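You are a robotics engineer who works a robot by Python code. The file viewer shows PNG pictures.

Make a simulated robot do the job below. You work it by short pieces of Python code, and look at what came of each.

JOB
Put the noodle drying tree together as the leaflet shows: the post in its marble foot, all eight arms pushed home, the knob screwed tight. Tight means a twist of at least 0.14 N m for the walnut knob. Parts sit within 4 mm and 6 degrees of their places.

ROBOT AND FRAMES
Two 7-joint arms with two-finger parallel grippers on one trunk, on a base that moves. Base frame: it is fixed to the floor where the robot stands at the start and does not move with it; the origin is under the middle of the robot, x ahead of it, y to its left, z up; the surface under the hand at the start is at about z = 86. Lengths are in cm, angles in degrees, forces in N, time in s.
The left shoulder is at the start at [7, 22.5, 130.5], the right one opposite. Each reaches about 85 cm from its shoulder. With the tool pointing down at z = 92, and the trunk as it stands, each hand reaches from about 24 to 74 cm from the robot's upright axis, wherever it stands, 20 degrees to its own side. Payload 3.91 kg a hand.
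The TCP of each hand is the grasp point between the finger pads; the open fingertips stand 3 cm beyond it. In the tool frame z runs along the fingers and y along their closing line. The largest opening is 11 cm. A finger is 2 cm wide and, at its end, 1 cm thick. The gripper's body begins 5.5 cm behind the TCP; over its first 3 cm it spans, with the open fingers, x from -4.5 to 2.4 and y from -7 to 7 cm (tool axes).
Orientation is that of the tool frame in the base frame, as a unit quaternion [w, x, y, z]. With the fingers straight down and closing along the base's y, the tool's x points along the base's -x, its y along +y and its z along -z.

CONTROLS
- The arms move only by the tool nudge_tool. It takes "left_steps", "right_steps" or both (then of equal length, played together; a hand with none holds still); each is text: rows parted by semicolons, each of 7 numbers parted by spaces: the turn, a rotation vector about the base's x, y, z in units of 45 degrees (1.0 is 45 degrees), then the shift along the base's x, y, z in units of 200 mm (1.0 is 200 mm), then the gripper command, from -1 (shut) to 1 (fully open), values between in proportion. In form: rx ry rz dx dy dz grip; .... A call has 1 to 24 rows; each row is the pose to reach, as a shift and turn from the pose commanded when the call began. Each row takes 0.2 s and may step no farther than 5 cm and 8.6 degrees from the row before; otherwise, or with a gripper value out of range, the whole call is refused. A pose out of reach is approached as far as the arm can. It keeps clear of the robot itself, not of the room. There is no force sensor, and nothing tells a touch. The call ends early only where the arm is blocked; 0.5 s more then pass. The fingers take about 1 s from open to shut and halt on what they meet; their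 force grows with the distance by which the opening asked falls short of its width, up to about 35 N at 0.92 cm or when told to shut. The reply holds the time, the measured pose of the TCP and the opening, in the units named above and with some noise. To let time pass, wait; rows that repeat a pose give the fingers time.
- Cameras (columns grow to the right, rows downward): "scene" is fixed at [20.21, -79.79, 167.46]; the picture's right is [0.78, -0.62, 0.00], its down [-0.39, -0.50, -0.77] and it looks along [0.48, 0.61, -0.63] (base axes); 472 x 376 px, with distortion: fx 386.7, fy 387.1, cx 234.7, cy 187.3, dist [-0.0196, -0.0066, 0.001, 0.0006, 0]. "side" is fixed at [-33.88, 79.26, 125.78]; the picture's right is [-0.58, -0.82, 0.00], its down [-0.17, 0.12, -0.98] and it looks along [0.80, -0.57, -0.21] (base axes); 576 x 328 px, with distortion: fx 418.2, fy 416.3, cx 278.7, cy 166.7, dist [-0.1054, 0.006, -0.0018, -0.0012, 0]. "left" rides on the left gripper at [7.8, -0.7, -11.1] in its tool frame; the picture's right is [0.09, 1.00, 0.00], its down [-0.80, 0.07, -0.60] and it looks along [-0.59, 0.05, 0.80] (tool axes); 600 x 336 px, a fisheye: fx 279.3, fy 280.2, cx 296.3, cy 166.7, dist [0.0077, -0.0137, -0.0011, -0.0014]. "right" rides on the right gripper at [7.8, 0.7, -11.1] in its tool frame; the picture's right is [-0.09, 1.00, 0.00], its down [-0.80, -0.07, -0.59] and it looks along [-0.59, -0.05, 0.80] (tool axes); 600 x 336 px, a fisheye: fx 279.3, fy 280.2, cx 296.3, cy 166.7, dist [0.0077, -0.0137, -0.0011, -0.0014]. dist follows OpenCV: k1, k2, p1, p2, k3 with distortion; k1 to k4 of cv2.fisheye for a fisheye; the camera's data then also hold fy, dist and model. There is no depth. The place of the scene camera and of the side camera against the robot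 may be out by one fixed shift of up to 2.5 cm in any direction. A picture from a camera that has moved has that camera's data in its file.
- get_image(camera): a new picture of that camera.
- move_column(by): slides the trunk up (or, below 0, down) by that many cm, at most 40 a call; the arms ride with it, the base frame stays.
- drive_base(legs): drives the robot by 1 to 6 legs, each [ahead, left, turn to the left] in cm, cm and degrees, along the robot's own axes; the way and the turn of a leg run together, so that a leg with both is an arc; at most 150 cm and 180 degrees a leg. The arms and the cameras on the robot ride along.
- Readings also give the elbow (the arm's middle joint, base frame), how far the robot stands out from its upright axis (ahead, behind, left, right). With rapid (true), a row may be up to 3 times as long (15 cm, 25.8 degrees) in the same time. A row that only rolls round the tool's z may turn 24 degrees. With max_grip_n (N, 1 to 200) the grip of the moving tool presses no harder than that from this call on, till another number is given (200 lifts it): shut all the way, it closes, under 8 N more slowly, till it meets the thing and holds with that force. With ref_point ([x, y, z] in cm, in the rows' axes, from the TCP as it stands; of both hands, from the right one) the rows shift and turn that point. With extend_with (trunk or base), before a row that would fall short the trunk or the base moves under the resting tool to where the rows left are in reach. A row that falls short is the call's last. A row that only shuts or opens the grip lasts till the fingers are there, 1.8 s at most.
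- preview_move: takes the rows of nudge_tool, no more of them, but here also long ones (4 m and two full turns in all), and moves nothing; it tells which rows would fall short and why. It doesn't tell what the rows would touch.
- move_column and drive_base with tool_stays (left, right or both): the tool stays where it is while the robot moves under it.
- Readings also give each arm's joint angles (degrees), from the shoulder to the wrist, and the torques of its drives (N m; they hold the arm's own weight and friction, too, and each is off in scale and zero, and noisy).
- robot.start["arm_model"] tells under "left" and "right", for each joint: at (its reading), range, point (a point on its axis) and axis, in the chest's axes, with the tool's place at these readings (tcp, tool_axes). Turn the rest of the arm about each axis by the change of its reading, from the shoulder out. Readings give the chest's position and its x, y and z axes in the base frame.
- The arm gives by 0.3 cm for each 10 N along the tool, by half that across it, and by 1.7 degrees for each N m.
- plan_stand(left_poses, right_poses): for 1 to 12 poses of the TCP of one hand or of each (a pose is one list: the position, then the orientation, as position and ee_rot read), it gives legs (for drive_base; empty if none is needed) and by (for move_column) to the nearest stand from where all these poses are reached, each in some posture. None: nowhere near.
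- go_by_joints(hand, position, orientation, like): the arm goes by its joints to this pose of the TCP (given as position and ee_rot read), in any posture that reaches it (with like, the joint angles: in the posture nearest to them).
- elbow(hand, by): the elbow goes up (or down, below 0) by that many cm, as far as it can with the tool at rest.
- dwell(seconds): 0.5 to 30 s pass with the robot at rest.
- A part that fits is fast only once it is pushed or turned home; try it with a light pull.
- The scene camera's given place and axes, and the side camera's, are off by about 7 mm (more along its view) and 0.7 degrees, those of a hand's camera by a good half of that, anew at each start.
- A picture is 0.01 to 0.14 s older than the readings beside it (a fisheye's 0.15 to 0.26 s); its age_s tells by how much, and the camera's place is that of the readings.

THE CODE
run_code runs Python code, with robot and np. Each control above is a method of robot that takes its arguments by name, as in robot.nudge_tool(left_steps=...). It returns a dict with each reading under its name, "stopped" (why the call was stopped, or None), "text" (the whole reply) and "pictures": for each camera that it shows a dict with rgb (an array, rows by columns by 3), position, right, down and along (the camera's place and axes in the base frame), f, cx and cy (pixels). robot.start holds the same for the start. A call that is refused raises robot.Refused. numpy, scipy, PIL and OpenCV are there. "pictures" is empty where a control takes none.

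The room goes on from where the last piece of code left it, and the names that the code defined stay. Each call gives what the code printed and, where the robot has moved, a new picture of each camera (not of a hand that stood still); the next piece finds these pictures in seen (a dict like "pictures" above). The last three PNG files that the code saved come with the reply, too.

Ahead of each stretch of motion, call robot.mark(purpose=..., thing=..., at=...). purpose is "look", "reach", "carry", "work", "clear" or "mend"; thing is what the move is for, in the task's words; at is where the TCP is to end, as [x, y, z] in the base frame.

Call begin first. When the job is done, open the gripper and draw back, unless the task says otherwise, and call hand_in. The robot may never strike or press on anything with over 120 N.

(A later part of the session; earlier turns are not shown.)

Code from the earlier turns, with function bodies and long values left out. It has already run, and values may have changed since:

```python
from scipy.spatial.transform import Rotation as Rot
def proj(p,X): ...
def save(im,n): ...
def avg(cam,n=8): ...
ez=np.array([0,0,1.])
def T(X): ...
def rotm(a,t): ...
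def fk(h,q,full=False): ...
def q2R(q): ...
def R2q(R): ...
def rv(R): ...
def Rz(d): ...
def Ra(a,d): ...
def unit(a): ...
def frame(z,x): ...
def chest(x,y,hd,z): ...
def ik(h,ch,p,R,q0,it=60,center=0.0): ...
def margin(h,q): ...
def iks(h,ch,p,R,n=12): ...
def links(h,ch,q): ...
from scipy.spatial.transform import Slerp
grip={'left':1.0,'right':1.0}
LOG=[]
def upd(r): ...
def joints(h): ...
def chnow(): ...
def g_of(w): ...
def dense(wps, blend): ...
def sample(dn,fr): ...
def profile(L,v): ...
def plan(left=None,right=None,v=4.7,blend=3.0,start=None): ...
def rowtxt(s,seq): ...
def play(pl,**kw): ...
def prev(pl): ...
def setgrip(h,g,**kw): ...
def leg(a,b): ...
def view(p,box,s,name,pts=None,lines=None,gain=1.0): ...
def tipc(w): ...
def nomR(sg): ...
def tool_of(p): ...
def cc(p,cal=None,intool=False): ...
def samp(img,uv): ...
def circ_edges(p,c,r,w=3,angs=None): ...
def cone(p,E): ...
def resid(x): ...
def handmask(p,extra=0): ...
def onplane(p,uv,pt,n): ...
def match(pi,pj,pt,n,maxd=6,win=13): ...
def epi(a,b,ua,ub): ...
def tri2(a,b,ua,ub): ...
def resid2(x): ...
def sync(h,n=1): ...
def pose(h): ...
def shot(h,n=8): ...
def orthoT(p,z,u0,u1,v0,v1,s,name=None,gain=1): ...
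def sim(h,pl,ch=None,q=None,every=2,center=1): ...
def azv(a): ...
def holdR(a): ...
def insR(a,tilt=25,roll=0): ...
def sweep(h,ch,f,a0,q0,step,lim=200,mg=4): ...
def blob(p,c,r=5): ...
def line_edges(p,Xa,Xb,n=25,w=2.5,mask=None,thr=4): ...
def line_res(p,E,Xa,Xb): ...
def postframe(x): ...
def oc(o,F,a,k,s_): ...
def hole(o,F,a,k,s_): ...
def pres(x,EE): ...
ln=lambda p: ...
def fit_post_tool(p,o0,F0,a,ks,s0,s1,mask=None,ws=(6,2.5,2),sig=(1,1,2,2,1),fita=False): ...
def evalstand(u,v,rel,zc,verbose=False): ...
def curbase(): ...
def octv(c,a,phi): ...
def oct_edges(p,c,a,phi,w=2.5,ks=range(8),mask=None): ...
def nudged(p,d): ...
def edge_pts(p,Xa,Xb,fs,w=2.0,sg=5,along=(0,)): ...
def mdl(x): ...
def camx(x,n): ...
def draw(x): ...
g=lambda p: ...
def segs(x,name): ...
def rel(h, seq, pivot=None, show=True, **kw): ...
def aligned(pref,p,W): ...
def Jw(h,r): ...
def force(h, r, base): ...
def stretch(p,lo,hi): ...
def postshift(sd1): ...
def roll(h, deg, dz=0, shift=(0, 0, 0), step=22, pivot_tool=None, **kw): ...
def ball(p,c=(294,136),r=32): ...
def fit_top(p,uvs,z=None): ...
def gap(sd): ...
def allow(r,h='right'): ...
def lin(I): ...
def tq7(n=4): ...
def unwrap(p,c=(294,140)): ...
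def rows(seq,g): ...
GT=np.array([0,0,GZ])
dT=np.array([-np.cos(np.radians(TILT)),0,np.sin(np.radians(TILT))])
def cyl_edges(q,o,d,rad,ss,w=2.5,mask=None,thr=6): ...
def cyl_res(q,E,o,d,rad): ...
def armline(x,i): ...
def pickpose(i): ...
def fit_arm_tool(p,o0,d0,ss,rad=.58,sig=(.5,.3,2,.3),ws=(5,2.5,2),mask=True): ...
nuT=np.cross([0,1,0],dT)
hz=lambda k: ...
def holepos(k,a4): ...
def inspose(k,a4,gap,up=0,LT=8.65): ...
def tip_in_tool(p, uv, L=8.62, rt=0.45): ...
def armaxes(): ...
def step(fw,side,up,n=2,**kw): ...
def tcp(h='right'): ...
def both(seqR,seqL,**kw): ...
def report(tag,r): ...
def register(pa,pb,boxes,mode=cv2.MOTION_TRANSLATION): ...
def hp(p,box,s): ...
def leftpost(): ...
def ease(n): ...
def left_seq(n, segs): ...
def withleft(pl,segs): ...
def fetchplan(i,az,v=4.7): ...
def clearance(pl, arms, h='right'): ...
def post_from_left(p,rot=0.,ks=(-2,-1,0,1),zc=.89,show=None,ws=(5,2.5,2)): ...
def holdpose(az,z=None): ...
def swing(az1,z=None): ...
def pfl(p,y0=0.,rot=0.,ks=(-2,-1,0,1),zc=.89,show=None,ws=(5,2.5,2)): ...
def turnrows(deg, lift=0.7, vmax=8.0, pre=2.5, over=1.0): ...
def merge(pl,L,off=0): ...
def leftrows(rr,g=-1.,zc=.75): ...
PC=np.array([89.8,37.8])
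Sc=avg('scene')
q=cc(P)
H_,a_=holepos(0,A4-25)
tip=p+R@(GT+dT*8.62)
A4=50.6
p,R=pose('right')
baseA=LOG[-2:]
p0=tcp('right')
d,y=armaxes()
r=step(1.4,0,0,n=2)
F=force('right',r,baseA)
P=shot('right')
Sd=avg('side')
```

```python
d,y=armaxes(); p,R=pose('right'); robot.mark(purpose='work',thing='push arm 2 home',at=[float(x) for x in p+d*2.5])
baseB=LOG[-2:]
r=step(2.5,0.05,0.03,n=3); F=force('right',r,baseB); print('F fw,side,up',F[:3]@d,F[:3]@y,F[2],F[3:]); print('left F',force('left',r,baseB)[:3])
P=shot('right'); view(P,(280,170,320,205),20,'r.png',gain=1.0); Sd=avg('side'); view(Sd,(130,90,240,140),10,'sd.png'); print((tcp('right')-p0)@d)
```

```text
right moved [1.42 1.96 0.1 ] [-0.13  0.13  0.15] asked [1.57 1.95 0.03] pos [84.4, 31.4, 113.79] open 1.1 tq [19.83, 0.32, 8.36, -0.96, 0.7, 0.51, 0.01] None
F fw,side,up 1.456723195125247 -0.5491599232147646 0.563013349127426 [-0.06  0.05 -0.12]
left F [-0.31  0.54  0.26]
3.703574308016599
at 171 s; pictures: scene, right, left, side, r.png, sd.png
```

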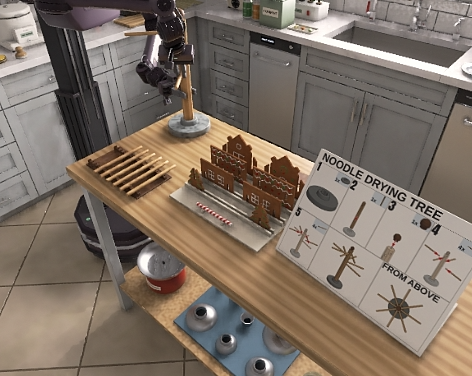

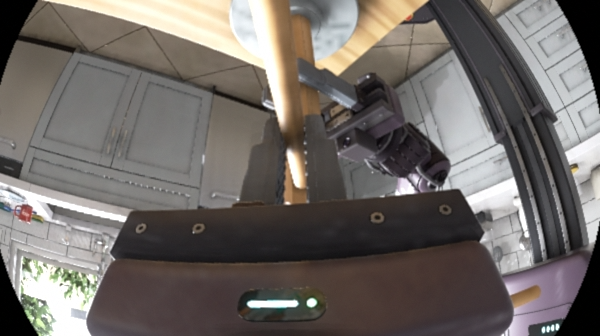

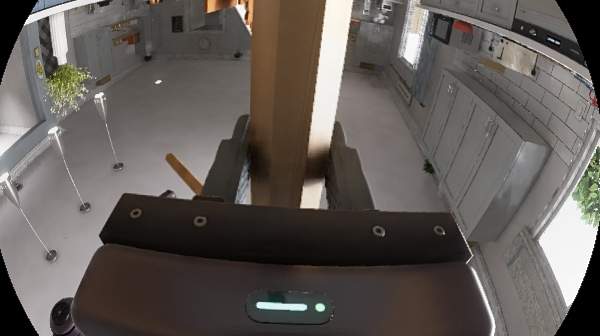

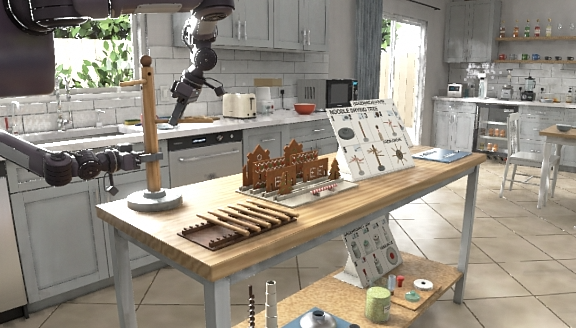

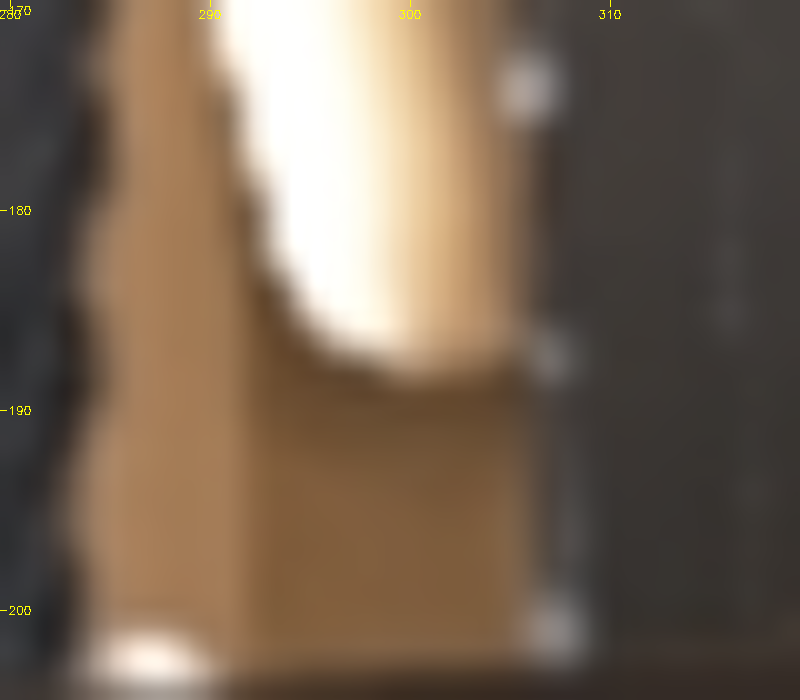

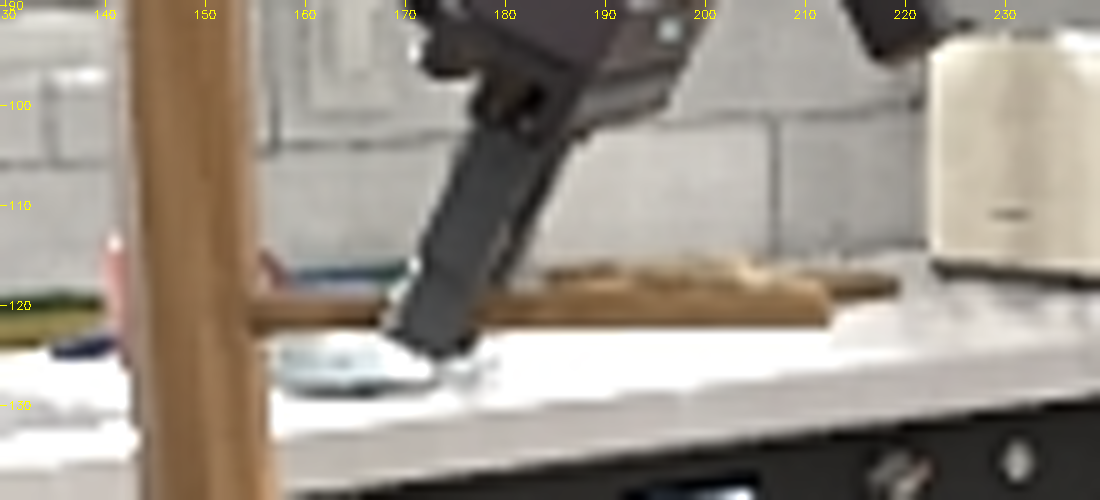

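```python
Sd1=Sd; P1=P
r=step(.4,0,0,n=1); F=force('right',r,baseB); print('F fw,side,up',F[:3]@d,F[:3]@y,F[2],F[3:]); print('left F',force('left',r,baseB)[:3])
P=shot('right'); view(P,(280,170,320,205),20,'r.png',gain=1.0); Sd=avg('side'); view(Sd,(130,90,240,140),10,'sd.png'); print((tcp('right')-p0)@d)
print(register(Sd1,Sd,[(138,54,156,70),(205,115,216,126)]))
```

```text
right moved [-0.03 -0.01  0.11] [-0.22  0.15 -0.14] asked [0.26 0.31 0.  ] pos [84.54, 31.54, 113.69] open 1.1 tq [19.72, -2.02, 10.91, 0.94, 1.29, 1.49, 0.1] None
F fw,side,up 7.648844652872172 0.24414837073087117 3.455458691756995 [-0.2   0.09 -0.25]
left F [-2.14 -2.24 -0.84]
3.789188501218361
[[ 1.    0.   -0.49]
 [ 0.    1.   -0.13]]
at 172 s; pictures: scene, left, side, r.png, sd.png
```

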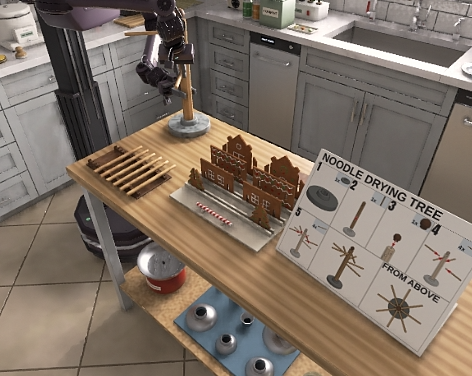

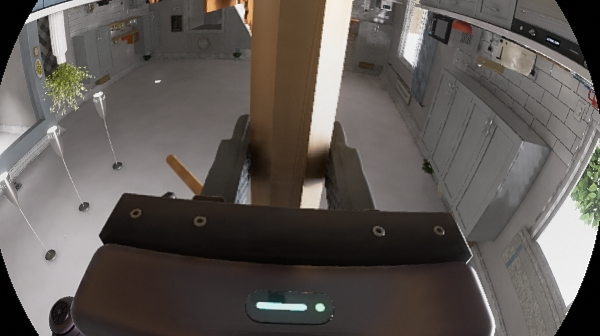

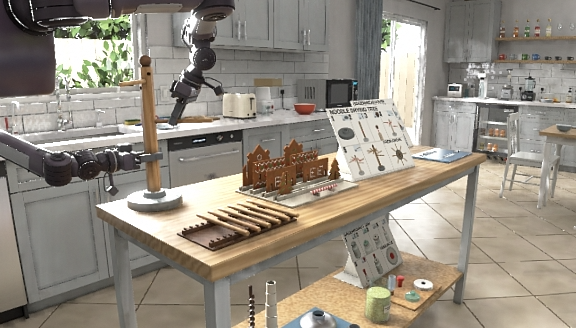

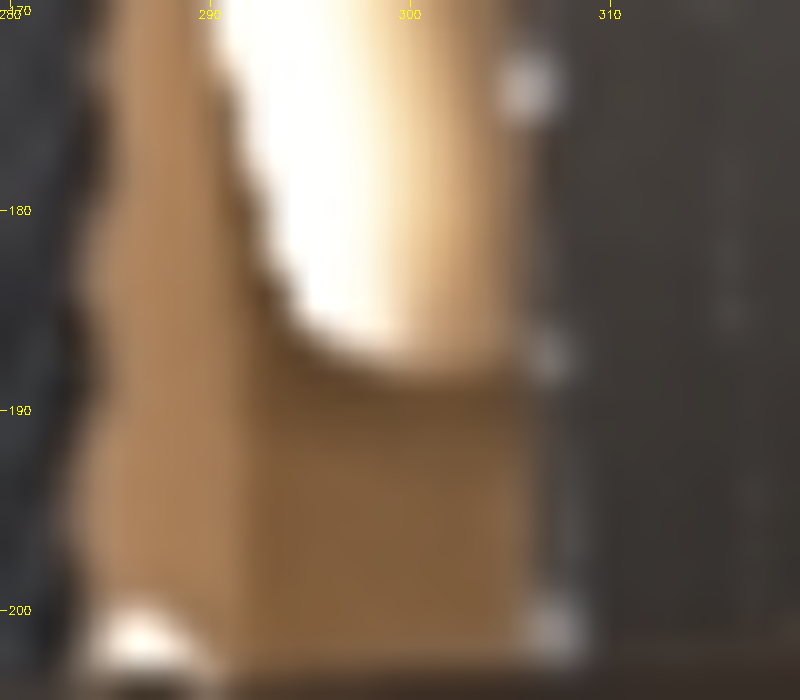

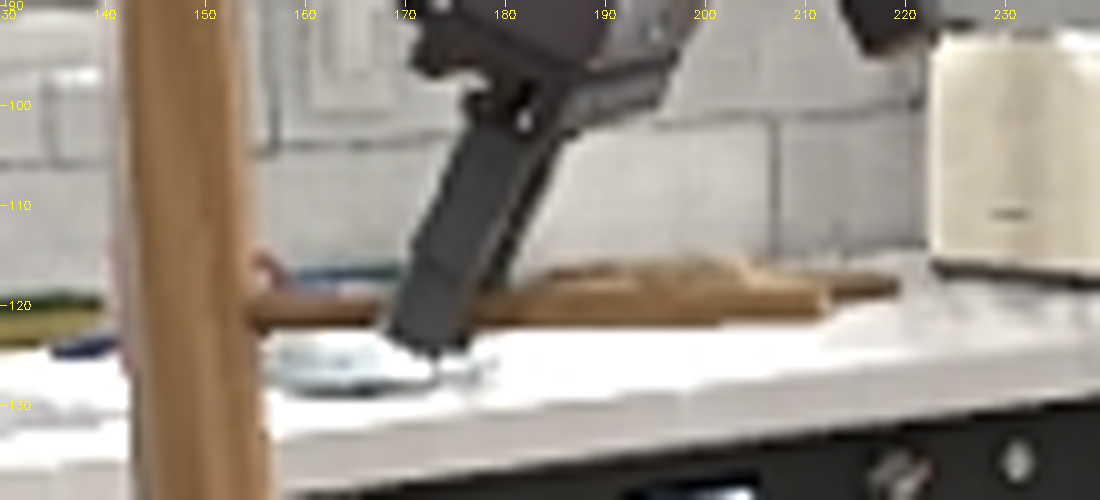

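```python
done=[6,0]
def treepts(ks,a4):
    return np.array([np.r_[PC,hz(k)]+azv(a4+45*(k-4))*t for k in ks for t in np.arange(2,19.6,.8)])
def fetch2(i,az,ahead=.25,easeby=.35):
    p,R=pose('right'); p=tcp('right'); d,y=armaxes(); ps=p+d*ahead; p1=ps-d*easeby; g_=g_of(2.7)
    pk,Rk=pickpose(i); G_=p1+R@GT; c=np.r_[PC,0]
    Rm=Slerp([0,1],Rot.from_matrix([R,Rk]))([.4]).as_matrix()[0]
    a2=az+(190.5-az)*.35; out=c+azv(a2)*27+ez*(G_[2]+3.5)
    g0=grip['right']; grip['right']=g_
    s0,seq=plan(right=[(p1-R[:,2]*2+ez*2.5,R,g_),(out-Rm@GT,Rm,g_),(pk-Rk[:,2]*7,Rk,g_),(pk,Rk,g_)],blend=2.0,start={'right':(p1,R)}); grip['right']=g0
    return {'right':(ps,R)},{'right':[(p1,R,-1.),(p1,R,g_)]+seq['right']}
def check(pl,ks,a4,turn=True,verbose=True):
    # gaps of the right hand and of both robot arms' links to the tree, which turns with the left hand while that is shut
    s0,seq=pl; n=len(seq['right']); out=[]; ch=chnow(); q={h:joints(h) for h in ('left','right')}; a=a4; Rp=s0['left'][1] if 'left' in s0 else None
    for i in range(n):
        if 'left' in seq:
            pL,RL,gL=seq['left'][i]
            if gL<-.9 and turn: a+=np.degrees(rv(RL@Rp.T))[2]
            Rp=RL
        c=clearance((None,{'right':[seq['right'][i]]}),[(a+45*(k-4),hz(k)) for k in ks])[0]; row=[i,a,c]
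        for h in ('right','left'):
            if h not in seq: continue
            q[h],e=ik(h,ch,seq[h][i][0],seq[h][i][1],q[h],it=25,center=1); Lk=links(h,ch,q[h]); TP=treepts(ks,a)
            S=np.vstack([np.linspace(Lk[j],Lk[j+1],8) for j in range(6)]); row+=[np.linalg.norm(S[:,None]-TP[None],axis=2).min(),e]
        out.append(row)
    if verbose: print('row a4 handgap  Rlinks e  Llinks e'); print(np.round(out,1)); print({h:np.round(q[h]) for h in q})
    return np.array(out)
plR=fetch2(2,230.3); print(len(plR[1]['right']))
tr=turnrows(-90,1.0); print(np.round(tr,2).tolist())
pl=merge(plR,leftrows(tr),off=7); o=check(pl,done,A4); prev(pl)
```

```text
16
[[-2.5, 0.0], [-7.28, 0.25], [-15.26, 0.32], [-23.23, 0.39], [-31.2, 0.45], [-39.18, 0.52], [-47.15, 0.59], [-55.12, 0.66], [-63.09, 0.73], [-71.07, 0.8], [-79.04, 0.86], [-87.01, 0.93], [-91.0, 1.0], [-90.0, 0.5], [-90.0, 0.0]]
row a4 handgap  Rlinks e  Llinks e
[[  0.   50.6  -0.1  14.1   0.   18.8   0. ]
 [  1.   50.6   0.7  14.1   0.   18.8   0. ]
 [  2.   50.6   1.2  15.8   0.   18.8   0. ]
 [  3.   50.6   2.5  18.3   0.   18.8   0. ]
 [  4.   50.6   2.4  18.7   0.   18.8   0. ]
 [  5.   50.6   3.   20.2   0.   18.8   0. ]
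 [  6.   50.6   5.4  22.4   0.   18.8   0. ]
 [  7.   48.1   7.8  23.4   0.   18.8   0. ]
 [  8.   43.3   8.6  22.    0.   18.7   0. ]
 [  9.   35.3  10.3  20.8   0.   18.7   0. ]
 [ 10.   27.4  11.   20.4   0.   18.7   0. ]
 [ 11.   19.4  12.6  21.    0.   18.7   0. ]
 [ 12.   11.4  15.2  22.5   0.   18.6   0. ]
 [ 13.    3.5  17.4  23.6   0.   18.6   0. ]
 [ 14.   -4.5  17.6  23.7   0.   18.6   0. ]
 [ 15.  -12.5  18.3  24.9   0.   18.6   0. ]
 [ 16.  -20.5  19.8  26.7   0.   18.5   0. ]
 [ 17.  -28.4  21.5  28.7   0.   16.7   0. ]
 [ 18.  -36.4  23.4  31.1   0.   13.6   0. ]
 [ 19.  -40.4  24.5  32.3   0.   11.8   0. ]
 [ 20.  -39.4  24.2  32.    0.   12.2   0. ]
 [ 21.  -39.4  24.2  32.    0.   12.1   0. ]]
{'left': array([  57.,   20., -100.,   45.,  -16.,   81.,   37.]), 'right': array([ 56.,  71., -99.,  90., -34.,  13.,  31.])}
22 rows; every row is in reach
at 172 s; pictures: scene, side
```

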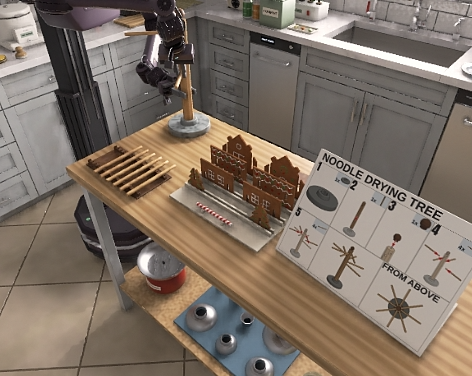

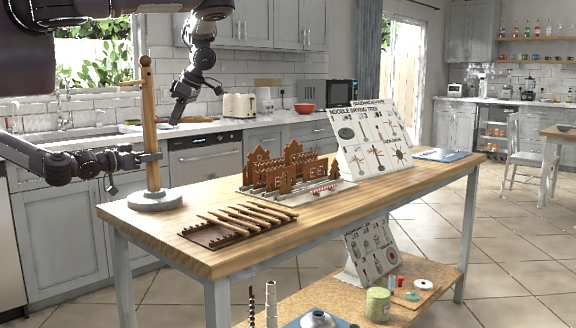

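```python
def sub(pl,i0,i1=None):
    s0,seq=pl
    return ({h:(s0[h] if i0==0 else seq[h][i0-1][:2]) for h in seq},{h:seq[h][i0:i1] for h in seq})
def only(pl,h): return {h:pl[0][h]},{h:pl[1][h]}
robot.mark(purpose='clear',thing='arm 2',at=[float(x) for x in pl[1]['right'][1][0]])
r=play(only(sub(pl,0,2),'right'))
robot.mark(purpose='reach',thing='arm 3 (left hand turns the tree)',at=[float(x) for x in pl[1]['right'][-1][0]])
r=play(sub(pl,2,16))
o=check(sub(pl,16),done,A4-63.1)
if not r['stopped'] and o[:,5].min()>9.5 and r['left_opening']<3.9:
    r=play(only(sub(pl,16),'left'))
Ls=shot('left'); print(pfl(Ls,0,zc=.75,show='pf.png')); print(leftpost()[:2], r['left_joint torques'])
P=shot('right'); view(P,(220,0,380,210),4,'r.png')
```

```text
right T [ 40.6  -19.3  113.73] err [ 0.23  0.01 -0.01] [ 0.41 -0.18  0.18] open 2.69 q [  96.    31.2 -103.4   80.6  -67.2   31.4   28.7] elb [  8.17  -8.21 142.41]
right T [ 14.26 -13.58  89.92] err [ 0.24  0.08 -0.21] [ 0.27 -0.52  0.26] open 2.69 q [  71.5   69.6 -120.1   92.   -26.1   15.7   36. ] elb [ -8.8    3.08 134.98]
left T [ 47.57 -13.7  101.96] err [-0.12 -0.02 -0.12] [ 0.18 -0.64 -0.07] open 3.79 q [ 42.   39.  -83.7  77.5  -0.1  46.3  45.4] elb [ 79.27  20.76 121.79]
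row a4 handgap  Rlinks e  Llinks e
[[  0.  -20.5  19.8  26.7   0.   18.5   0. ]
 [  1.  -28.4  21.5  28.8   0.   17.    0. ]
 [  2.  -36.4  23.4  31.1   0.   14.    0. ]
 [  3.  -40.4  24.5  32.3   0.   12.3   0. ]
 [  4.  -39.4  24.2  32.    0.   12.6   0. ]
 [  5.  -39.4  24.2  32.    0.   12.6   0. ]]
{'left': array([  58.,   21., -100.,   47.,  -13.,   80.,   41.]), 'right': array([  62.,   71., -106.,   91.,  -32.,   14.,   33.])}
left T [ 47.57 -14.15 102.03] err [-0.14 -0.14  0.68] [-0.24  0.23 -0.04] open 3.78 q [  58.    22.1 -100.1   49.   -11.3   79.3   42. ] elb [ 73.55  11.39 124.57]
fit [ 0.05  0.04  0.1  -0.3   1.17  0.  ] [25, 21, 18, 25] 0.2045918549215595
(array([ 89.84,  37.72, 102.04]), np.float64(6.762838284450082), array([ 0.  , -0.04,  0.72]))
(array([ 89.72,  37.7 , 102.07]), np.float64(5.594050608642024)) [9.78, -0.9, 1.49, -0.91, -0.19, -1.91, -0.24]
at 178 s; pictures: scene, right, left, side, pf.png, r.png
```

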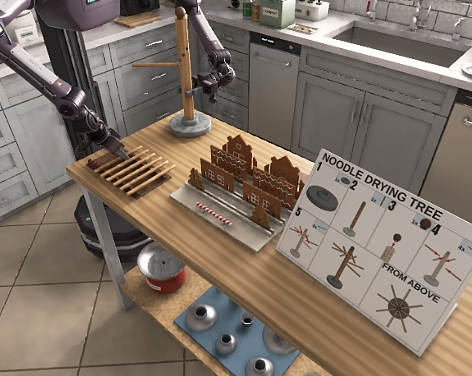

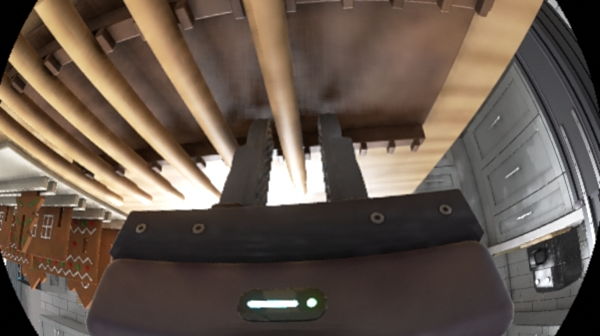

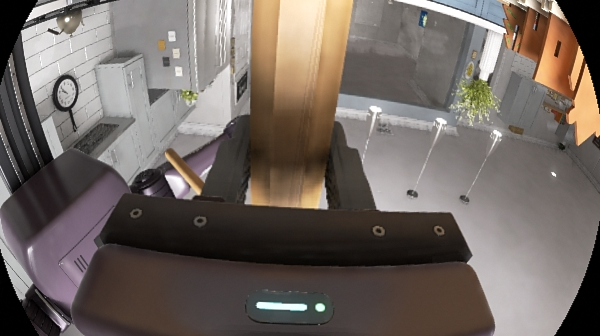

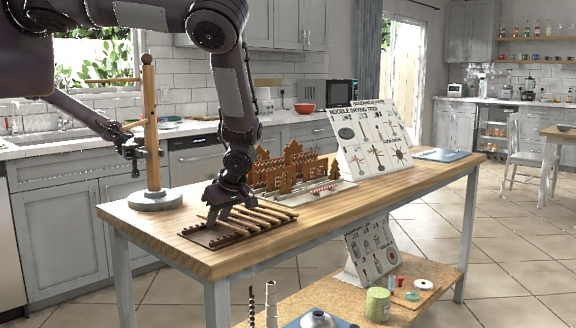

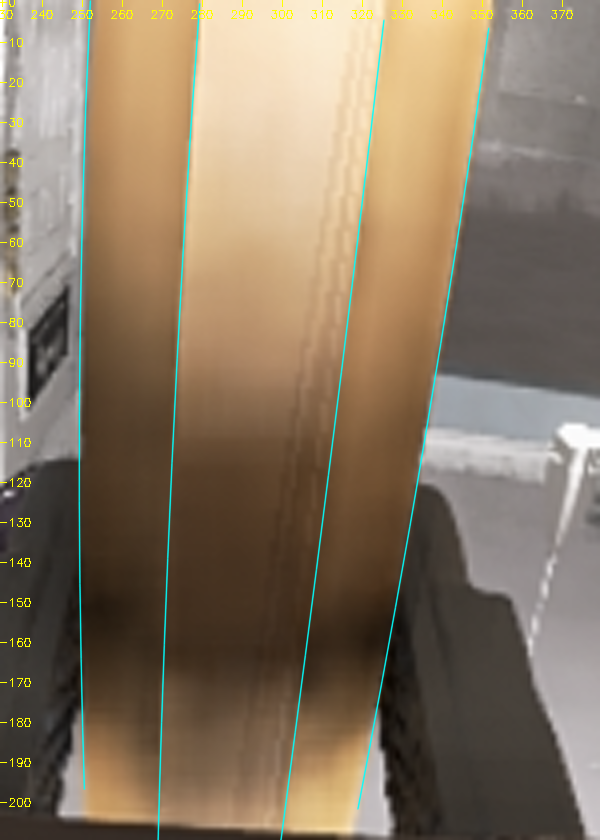

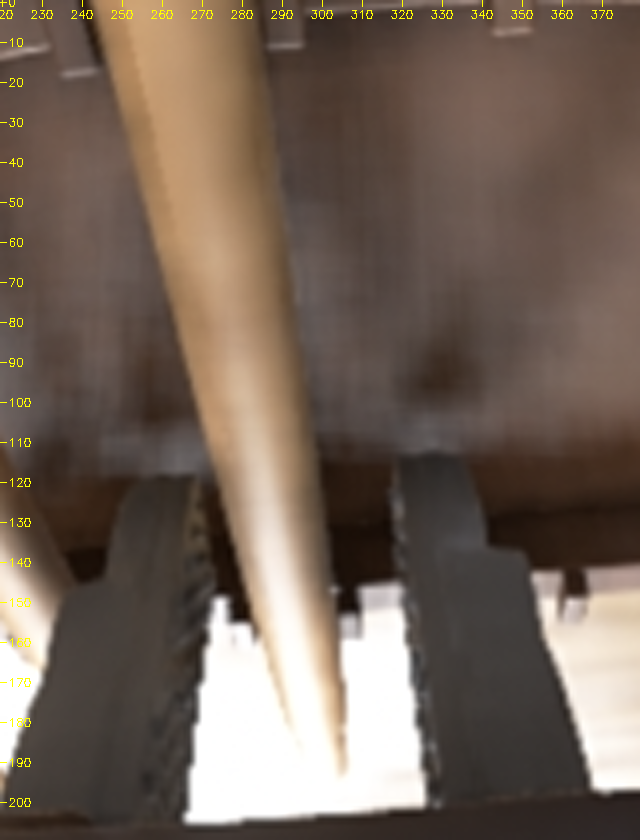

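```python
print(r['text'])
Sd2=avg('side'); Sc2=avg('scene')
print('knob',register(Sd1,Sd2,[(140,52,156,72)])); print('foot',register(Sd1,Sd2,[(125,195,185,213)]))
im=np.hstack([view(Sd1,(120,170,190,220),8,None),view(Sd2,(120,170,190,220),8,None)]); save(im,'cmp.png')
im=np.hstack([view(Sd1,(130,45,170,90),12,None),view(Sd2,(130,45,170,90),12,None)]); save(im,'cmp2.png')
for L in LOG[-6:]: print(L['t'],L['left_position'],L['left_joint angles'],L['left_joint torques'])
print(Jw('left',r).round(3))
```

```text
t: 177.8
left_position: [90.65, 37.83, 102.1]
left_ee_rot: [-0.034, -0.704, -0.034, 0.709]
left_opening: 3.78
left_joint angles: [58.0, 22.1, -100.1, 49.0, -11.3, 79.3, 42.0]
left_joint torques: [9.78, -0.9, 1.49, -0.91, -0.19, -1.91, -0.24]
left_elbow: [111.44, 67.6, 124.57]
right_position: [57.61, 32.53, 89.95]
right_ee_rot: [0.245, -0.094, 0.965, 0.025]
right_opening: 2.69
right_joint angles: [71.4, 69.3, -120.1, 91.6, -26.1, 15.8, 36.1]
right_joint torques: [10.6, 3.87, 5.9, 0.84, 0.45, 0.42, 0.04]
right_elbow: [32.04, 44.35, 135.08]
left joints allow a turn about the tool's z of: [240.0, -150.0]
trunk travel left (down, up): [-89.4, 4.6]
robot x, y, heading: [69.39, 82.28, -64.7]
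stands out: [61.9, 26.5, 39.0, 56.9]
chest position: [69.53, 81.94, 139.93]
chest axes: [[0.4269, -0.9043, -0.0021], [0.9043, 0.4269, 0.0006], [0.0003, -0.0022, 1.0]]
knob [[ 1.    0.    0.71]
 [ 0.    1.   -2.02]]
foot [[ 1.    0.    0.35]
 [ 0.    1.   -0.34]]
170.1 [89.77, 38.44, 101.57] [10.2, 24.0, -72.9, 90.5, 50.9, -0.9, 25.3] [5.46, -2.59, 2.0, 6.15, 0.04, 0.14, -0.01]
171.0 [89.79, 38.44, 101.57] [10.2, 24.0, -72.9, 90.6, 50.8, -0.9, 25.4] [5.11, -2.62, 2.19, 6.4, 0.01, 0.35, -0.05]
171.5 [89.76, 38.41, 101.61] [10.0, 24.1, -72.8, 90.7, 51.1, -0.7, 25.6] [5.06, -3.74, 2.05, 6.38, -0.6, 0.5, -0.12]
172.4 [89.76, 38.53, 101.5] [10.1, 23.9, -72.9, 90.6, 51.0, -1.0, 25.2] [5.62, -2.19, 2.37, 5.98, 0.01, 0.28, 0.04]
176.2 [90.4, 38.25, 102.18] [42.0, 39.0, -83.7, 77.5, -0.1, 46.3, 45.4] [16.38, -1.53, 9.97, 7.17, 2.06, 1.95, 0.09]
177.8 [90.65, 37.83, 102.1] [58.0, 22.1, -100.1, 49.0, -11.3, 79.3, 42.0] [9.78, -0.9, 1.49, -0.91, -0.19, -1.91, -0.24]
[[ 0.16  0.58  0.03 -0.37  0.01 -0.01  0.  ]
 [-0.34  0.07 -0.27  0.15 -0.08  0.13 -0.  ]
 [ 0.42 -0.12  0.33  0.15  0.07  0.14 -0.  ]
 [-0.9   0.22 -0.68 -0.1  -0.99 -0.07  0.99]
 [-0.43 -0.48  0.55  0.59  0.03  0.74  0.1 ]
 [-0.    0.85  0.49 -0.8   0.14 -0.67 -0.  ]]
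at 178 s; pictures: cmp.png, cmp2.png
```

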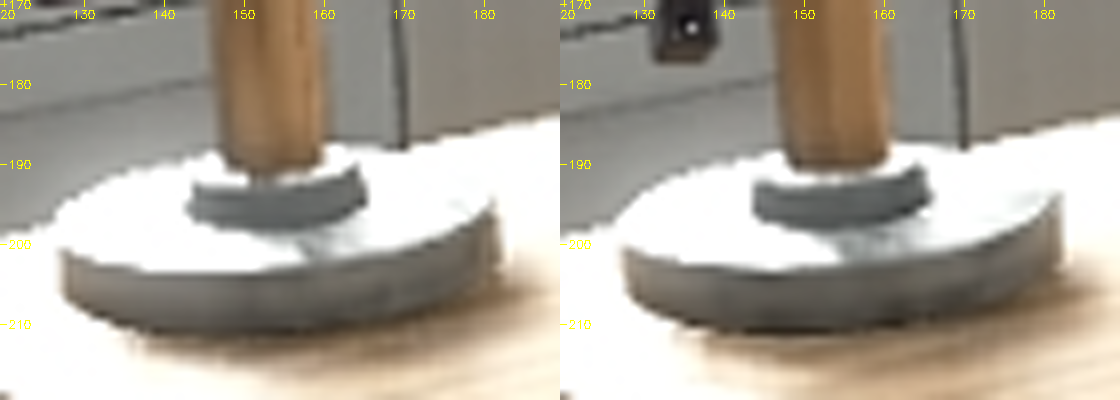

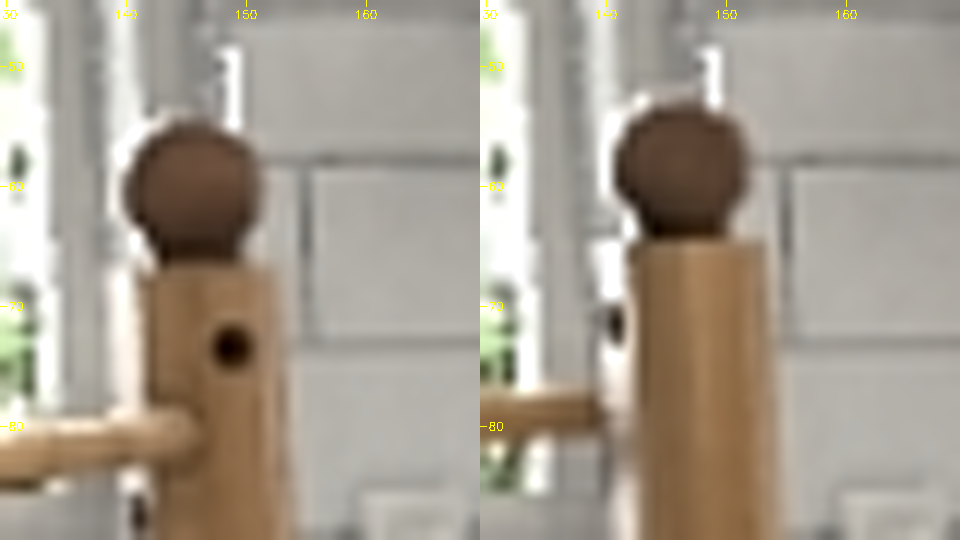

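```python
o_,d_=fit_arm_tool(P,GT+np.array([0,-.26,0]),dT,np.linspace(-7,4,24))
print(o_-GT,(o_-GT)@nuT,d_)
q=cc(P,None,True)
def sil(q,o,d,rad,ss):
    L=[[],[]]
    for s_ in ss:
        X=o+d*s_; n_=unit(np.cross(d,X-q['position'])); L[0].append(X+n_*rad); L[1].append(X-n_*rad)
    return [proj(q,l) for l in L]
view(P,(220,0,380,210),4,'r.png',lines=sil(q,o_,d_,.58,np.linspace(-8,5.7,12)),gain=.9)
pk,Rk=pickpose(2); print(P['tp']-pk,tcp('right')-pk,(P['tp']-pk)@Rk, T(P['tp']+P['tR']@o_))
```

```text
arm fit (side, up, yaw, pitch) [-0.1   0.73  0.32 -0.11] 47 res 0.51
[ 0.34 -0.36  0.64] 0.7283977204614034 [-0.88  0.01  0.47]
[ 0.26  0.15 -0.16] [ 0.2   0.25 -0.17] [-0.17  0.1   0.28] [ 15.31 -13.85  87.39]
at 178 s; pictures: r.png
```

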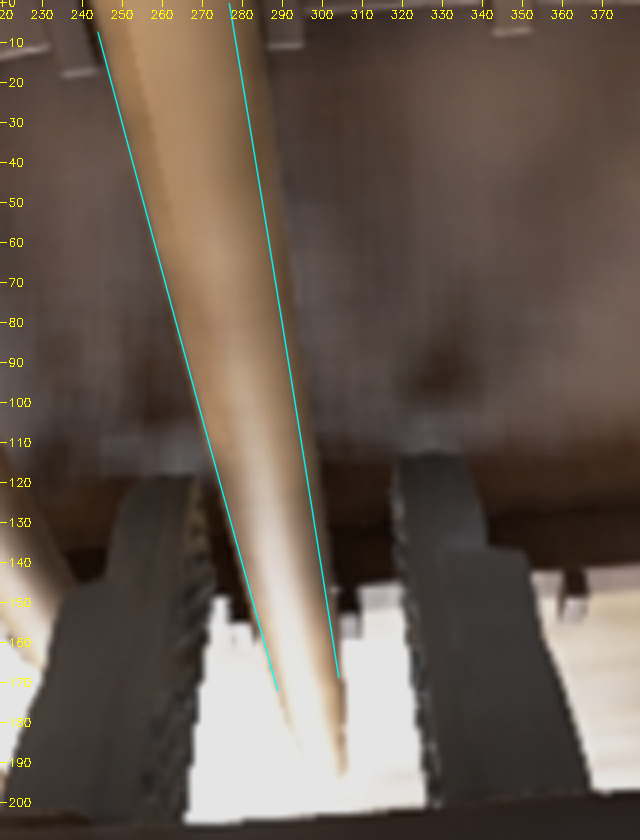

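```python
ref=P1
def prof(p,y,x0=235,x1=312): return p['rgb'][y-1:y+2,x0:x1].astype(float).mean(0)
for y in (5,60,100):
    for nm,p_ in (('now',P),('ref',ref)):
        pr=prof(p_,y); g=np.linalg.norm(np.gradient(pr,axis=0),axis=1); idx=[i for i in range(1,len(g)-1) if g[i]>g[i-1] and g[i]>=g[i+1] and g[i]>5]
        print(y,nm,[(i+235,int(g[i])) for i in idx])
L=sil(q,GT+np.array([0,-.26,0]),dT,.58,np.linspace(-8,5.7,12)); L0=sil(q,GT,dT,.58,np.linspace(-8,5.7,12))
save(np.hstack([view(P,(230,0,330,210),4,None,lines=L,gain=1.2),view(ref,(230,0,330,210),4,None,lines=L0)]),'cmp.png')
```

```text
5 now [(240, 36), (244, 50), (251, 15), (268, 6), (279, 10), (284, 26), (286, 17), (291, 5), (295, 22)]
5 ref [(249, 18), (270, 24), (289, 21), (297, 7)]
60 now [(255, 5), (258, 38), (264, 7), (276, 6), (281, 8), (283, 8), (286, 11)]
60 ref [(242, 33), (263, 17), (281, 28), (297, 14), (306, 9), (310, 5)]
100 now [(240, 5), (250, 10), (253, 5), (256, 7), (269, 54), (277, 11), (287, 13), (293, 21), (296, 12), (299, 6), (306, 6)]
100 ref [(238, 6), (243, 8), (246, 8), (261, 36), (265, 46), (269, 25), (273, 100), (285, 31), (300, 9), (306, 6)]
at 178 s; pictures: cmp.png
```

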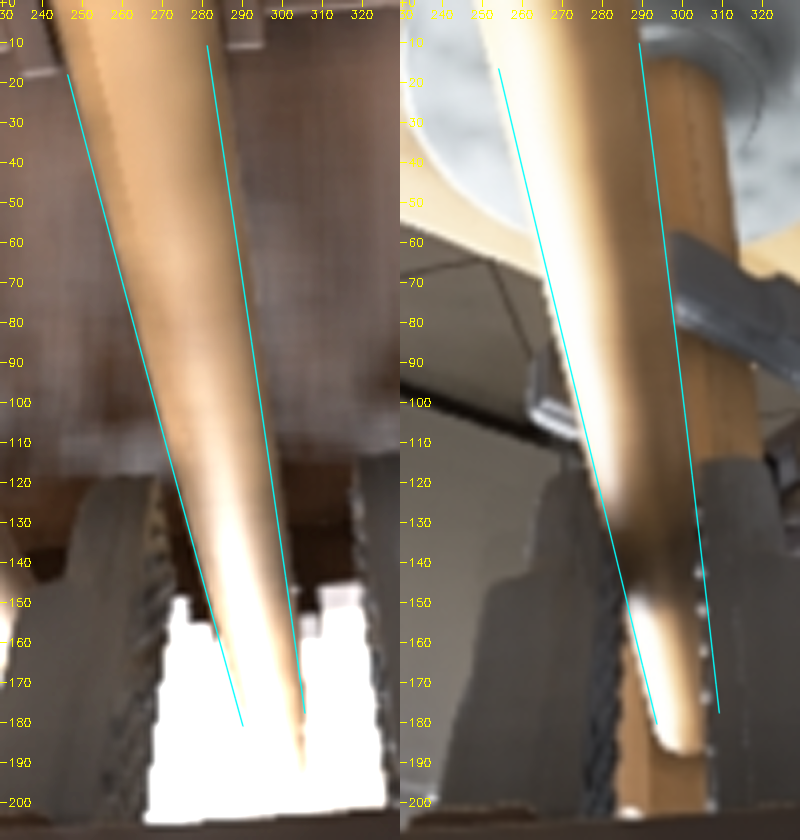

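```python
def closeon(side,fw=0.,up=0.,L=None):
    p,R=pose('right'); d,y=armaxes(); p1=p+y*side+d*fw+ez*up
    pl=({'right':(p,R)},{'right':[(p1,R,g_of(2.0)),(p1,R,-1.)]})
    if L is not None: pl=merge(pl,L)
    return play(pl)
robot.mark(purpose='reach',thing='arm 3',at=[float(x) for x in pose('right')[0]])
r=closeon(-.17,L=leftrows([(2.2,0)]))
print(r['left_position'],r['left_joint torques'],leftpost()[:2]); Sd3=avg('side'); print('knob',register(Sd1,Sd3,[(140,52,156,72)]))
P=shot('right'); view(P,(230,0,330,210),4,'r.png',lines=L0)
```

```text
right T [ 14.2  -13.7   90.06] err [-0.09 -0.04  0.09] [-0.01 -0.1  -0.01] open 1.11 q [  71.6   69.4 -119.9   91.6  -26.3   15.9   36.1] elb [ -8.76   3.   135.08]
left T [ 47.51 -14.   101.34] err [-0.09  0.12 -0.69] [-0.14 -0.51 -0.13] open 3.79 q [ 56.8  23.9 -98.7  51.8 -11.1  76.1  41.4] elb [ 74.15  12.22 124.2 ]
[90.47, 37.84, 101.61] [15.51, -1.38, 5.46, 1.04, 0.46, 0.34, 0.08] (array([ 89.59,  37.75, 101.47]), np.float64(7.660263496520293))
knob [[1.   0.   0.8 ]
 [0.   1.   0.05]]
at 179 s; pictures: scene, right, left, side, r.png
```

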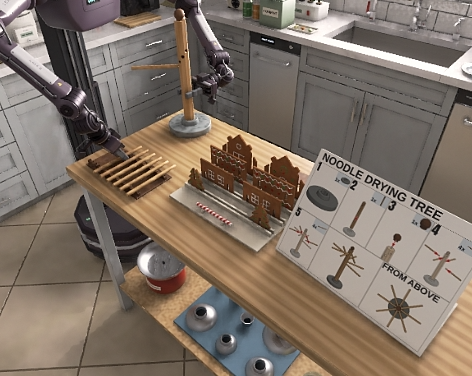

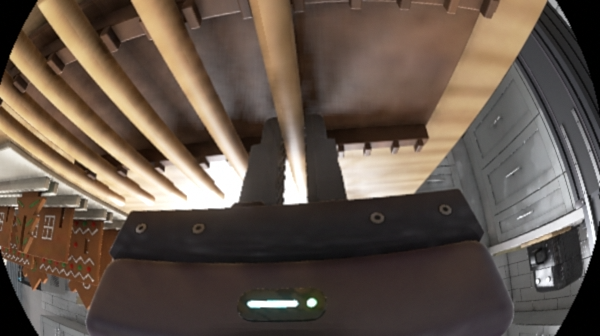

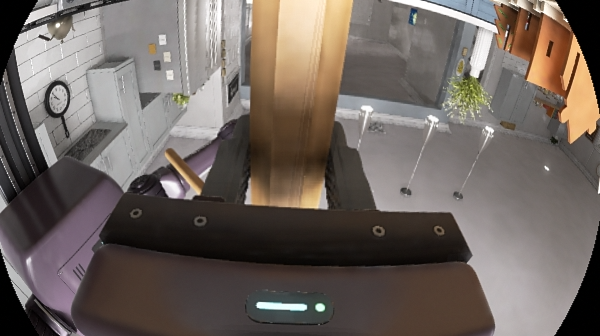

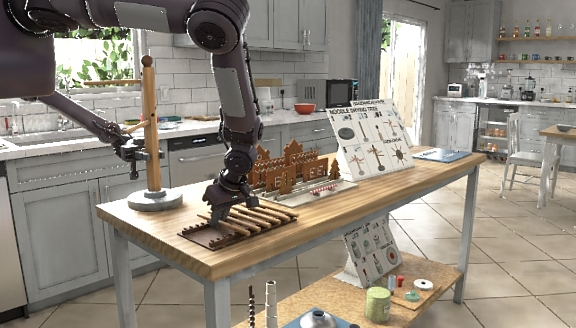

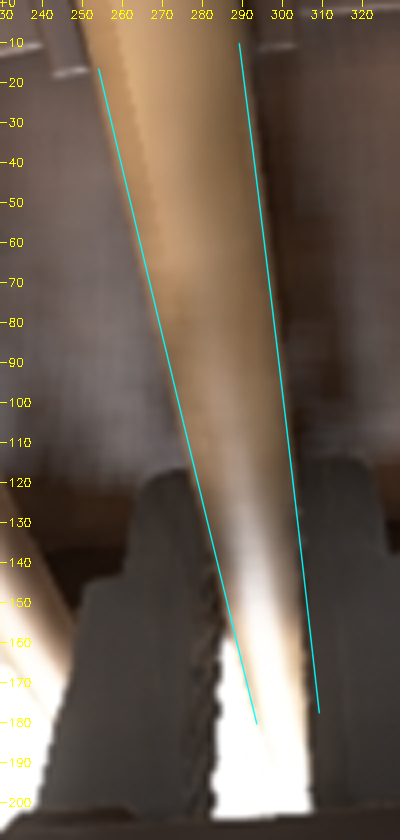

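```python
def carryplan(k,a4,gap=.9,side=.55,up=.53):
    pi_,Ri_=inspose(k,a4,gap,up); pi_=pi_+Ri_[:,1]*side; pf_,_=inspose(k,a4,5.5,up+.3); pf_=pf_+Ri_[:,1]*side
    p,R=pose('right'); p=tcp('right'); Rm=Slerp([0,1],Rot.from_matrix([R,Ri_]))([.35]).as_matrix()[0]
    pm=p+(pf_-p)*.3; pm[2]=p[2]+(pf_[2]-p[2])*.62
    return plan(right=[(p+[0,0,4.5],R),(pm,Rm),(pf_,Ri_),(pi_,Ri_)],blend=2.5,start={'right':(p,R)})
def ratchet(deg,wait=3,z=None):
    p,R=pose('left'); p=tcp('left'); g_=g_of(5.8); c,az0,_=leftpost(); n=int(np.ceil(abs(deg)/8.0))+1
    w=np.ones(n); w[0]=.5; w[-1]=.5; f=np.cumsum(w)/w.sum(); c0=p+R[:,2]*.75; c1=np.r_[PC,z or p[2]]
    R1=holdR(az0+deg); out=[(p,R,g_)]*wait
    for a in f:
        Rn=Slerp([0,1],Rot.from_matrix([R,R1]))([min(a,1)]).as_matrix()[0]; out.append((c0+(c1-c0)*a-Rn[:,2]*.75,Rn,g_))
    return (p,R),out
A4=-37.3; PC=np.array([89.72,37.75])
pl=merge(carryplan(2,A4),ratchet(90)); o=check(pl,done,A4,turn=False); prev(pl)
for p_,R_,g_ in pl[1]['right']: print(T(p_+R_@GT+R_@dT*8.65).round(1),T(p_+R_@GT-R_@dT*11.6).round(1))
```

```text
row a4 handgap  Rlinks e  Llinks e
[[  0.  -37.3  22.4  30.6   0.   13.3   0. ]
 [  1.  -37.3  20.2  29.4   0.   13.3   0. ]
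 [  2.  -37.3  18.4  28.5   0.   13.3   0. ]
 [  3.  -37.3  17.3  28.3   0.   14.4   0. ]
 [  4.  -37.3  17.   28.5   0.   16.1   0. ]
 [  5.  -37.3  17.2  28.6   0.   17.5   0. ]
 [  6.  -37.3  16.3  28.8   0.   18.1   0. ]
 [  7.  -37.3  14.6  27.6   0.   17.9   0. ]
 [  8.  -37.3  12.9  26.2   0.   17.7   0. ]
 [  9.  -37.3   9.8  23.4   0.   17.5   0. ]
 [ 10.  -37.3   8.1  21.7   0.   17.3   0. ]
 [ 11.  -37.3   8.1  21.7   0.   16.9   0. ]
 [ 12.  -37.3   8.1  21.7   0.   16.4   0. ]
 [ 13.  -37.3   8.1  21.7   0.   15.6   0. ]
 [ 14.  -37.3   8.1  21.7   0.   14.8   0. ]
 [ 15.  -37.3   8.1  21.7   0.   14.3   0. ]]
{'left': array([  4.,  20., -64.,  91.,  47.,   2.,  20.]), 'right': array([ 106.,   29., -113.,   74.,  -69.,   44.,   21.])}
16 rows; every row is in reach
[ 23.9 -13.5  90.7] [  3.7 -13.8  90.5]
[ 24.8 -13.7  94.8] [  4.6 -14.7  94.6]
[ 26.5 -14.   98.6] [  6.4 -16.5  98.4]
[ 28.1 -14.3 102.4] [  8.2 -18.3 102.3]
[ 29.9 -14.7 106. ] [ 10.5 -20.3 105.9]
[ 32.6 -15.5 108.5] [ 13.8 -23.1 108.4]
[ 35.2 -16.4 111. ] [ 17.3 -25.9 110.9]
[ 37.7 -17.3 113.4] [ 21.  -28.7 113.3]
[ 40.3 -18.1 115.7] [ 24.8 -31.2 115.7]
[ 43.  -16.6 116.3] [ 28.  -30.2 116.3]
[ 44.3 -15.5 116.2] [ 29.3 -29.1 116.2]
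[ 44.3 -15.5 116.2] [ 29.3 -29.1 116.2]
[ 44.3 -15.5 116.2] [ 29.3 -29.1 116.2]
[ 44.3 -15.5 116.2] [ 29.3 -29.1 116.2]
[ 44.3 -15.5 116.2] [ 29.3 -29.1 116.2]
[ 44.3 -15.5 116.2] [ 29.3 -29.1 116.2]
at 179 s; pictures: scene, side
```

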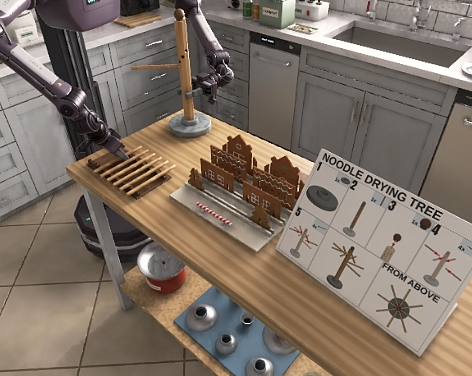

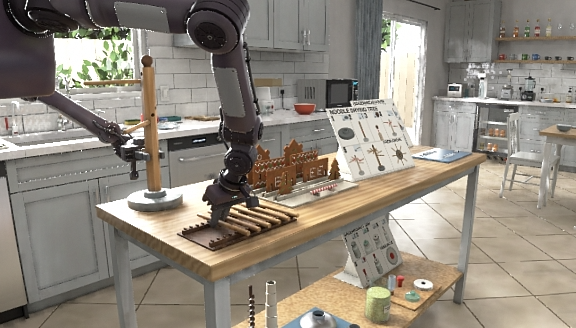

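```python
def carryplan(k,a4,gap=.9,side=.55,up=.53,v=4.7):
    pi_,Ri_=inspose(k,a4,gap,up); pi_=pi_+Ri_[:,1]*side; pf_,_=inspose(k,a4,5.5,up+.3); pf_=pf_+Ri_[:,1]*side
    p,R=pose('right'); p=tcp('right'); Rm=Slerp([0,1],Rot.from_matrix([R,Ri_]))([.35]).as_matrix()[0]
    pm=p+(pf_-p)*.3; pm[2]=p[2]+(pf_[2]-p[2])*.62
    return plan(right=[(p+[0,0,4.5],R),(pm,Rm),(pf_,Ri_),(pi_,Ri_)],blend=2.5,start={'right':(p,R)},v=v)
pl=merge(carryplan(2,A4,v=3.0),ratchet(90,wait=4)); print(len(pl[1]['right']))
robot.mark(purpose='carry',thing='arm 3 to its hole (left hand takes a new hold)',at=[float(x) for x in pl[1]['right'][-1][0]])
r=play(pl)
def look(k):
    global P,Sd
    P=shot('right'); Sd=avg('side'); p,R=P['tp'],P['tR']; H_,a_=holepos(k,A4); tip=tcp('right')+R@(GT+dT*8.62)
    print('model gap %.2f side %.2f up %.2f'%((tip-H_)@azv(a_),(tip-H_)@R[:,1],tip[2]-H_[2]))
    y0=int(120-(hz(k)-111.65)*3.4)
    view(P,(280,175,320,210),20,'r.png'); view(Sd,(130,y0-20,240,y0+20),10,'sd.png')
look(2)
Ls=shot('left'); print(pfl(Ls,0,zc=.75,show='pf.png')); print(leftpost()[:2])
```

```text
17
right T [ 37.29 -22.12 118.08] err [ 0.15 -0.14  0.04] [-0.25 -0.01 -0.21] open 1.11 q [ 106.2   30.9 -112.9   76.4  -68.1   42.9   22.7] elb [  8.15  -7.57 146.7 ]
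left T [ 46.86 -13.35 101.26] err [ 0.09 -0.08 -0.21] [-0.03  0.06 -0.11] open 5.8 q [  8.2  22.  -70.7  90.3  51.4  -0.6  23.2] elb [ 68.96  30.5  111.73]
model gap 0.91 side 0.36 up 0.50
fit [-0.22 -0.27  0.29 -1.21  1.42 -0.  ] [25, 24, 22, 24] 0.21051390416065893
(array([ 90.12,  37.43, 101.26]), np.float64(98.96678741799056), array([0.  , 0.28, 1.03]))
(array([ 89.78,  37.53, 101.38]), np.float64(97.55253413551995))
at 183 s; pictures: scene, right, left, side, r.png, sd.png, pf.png
```

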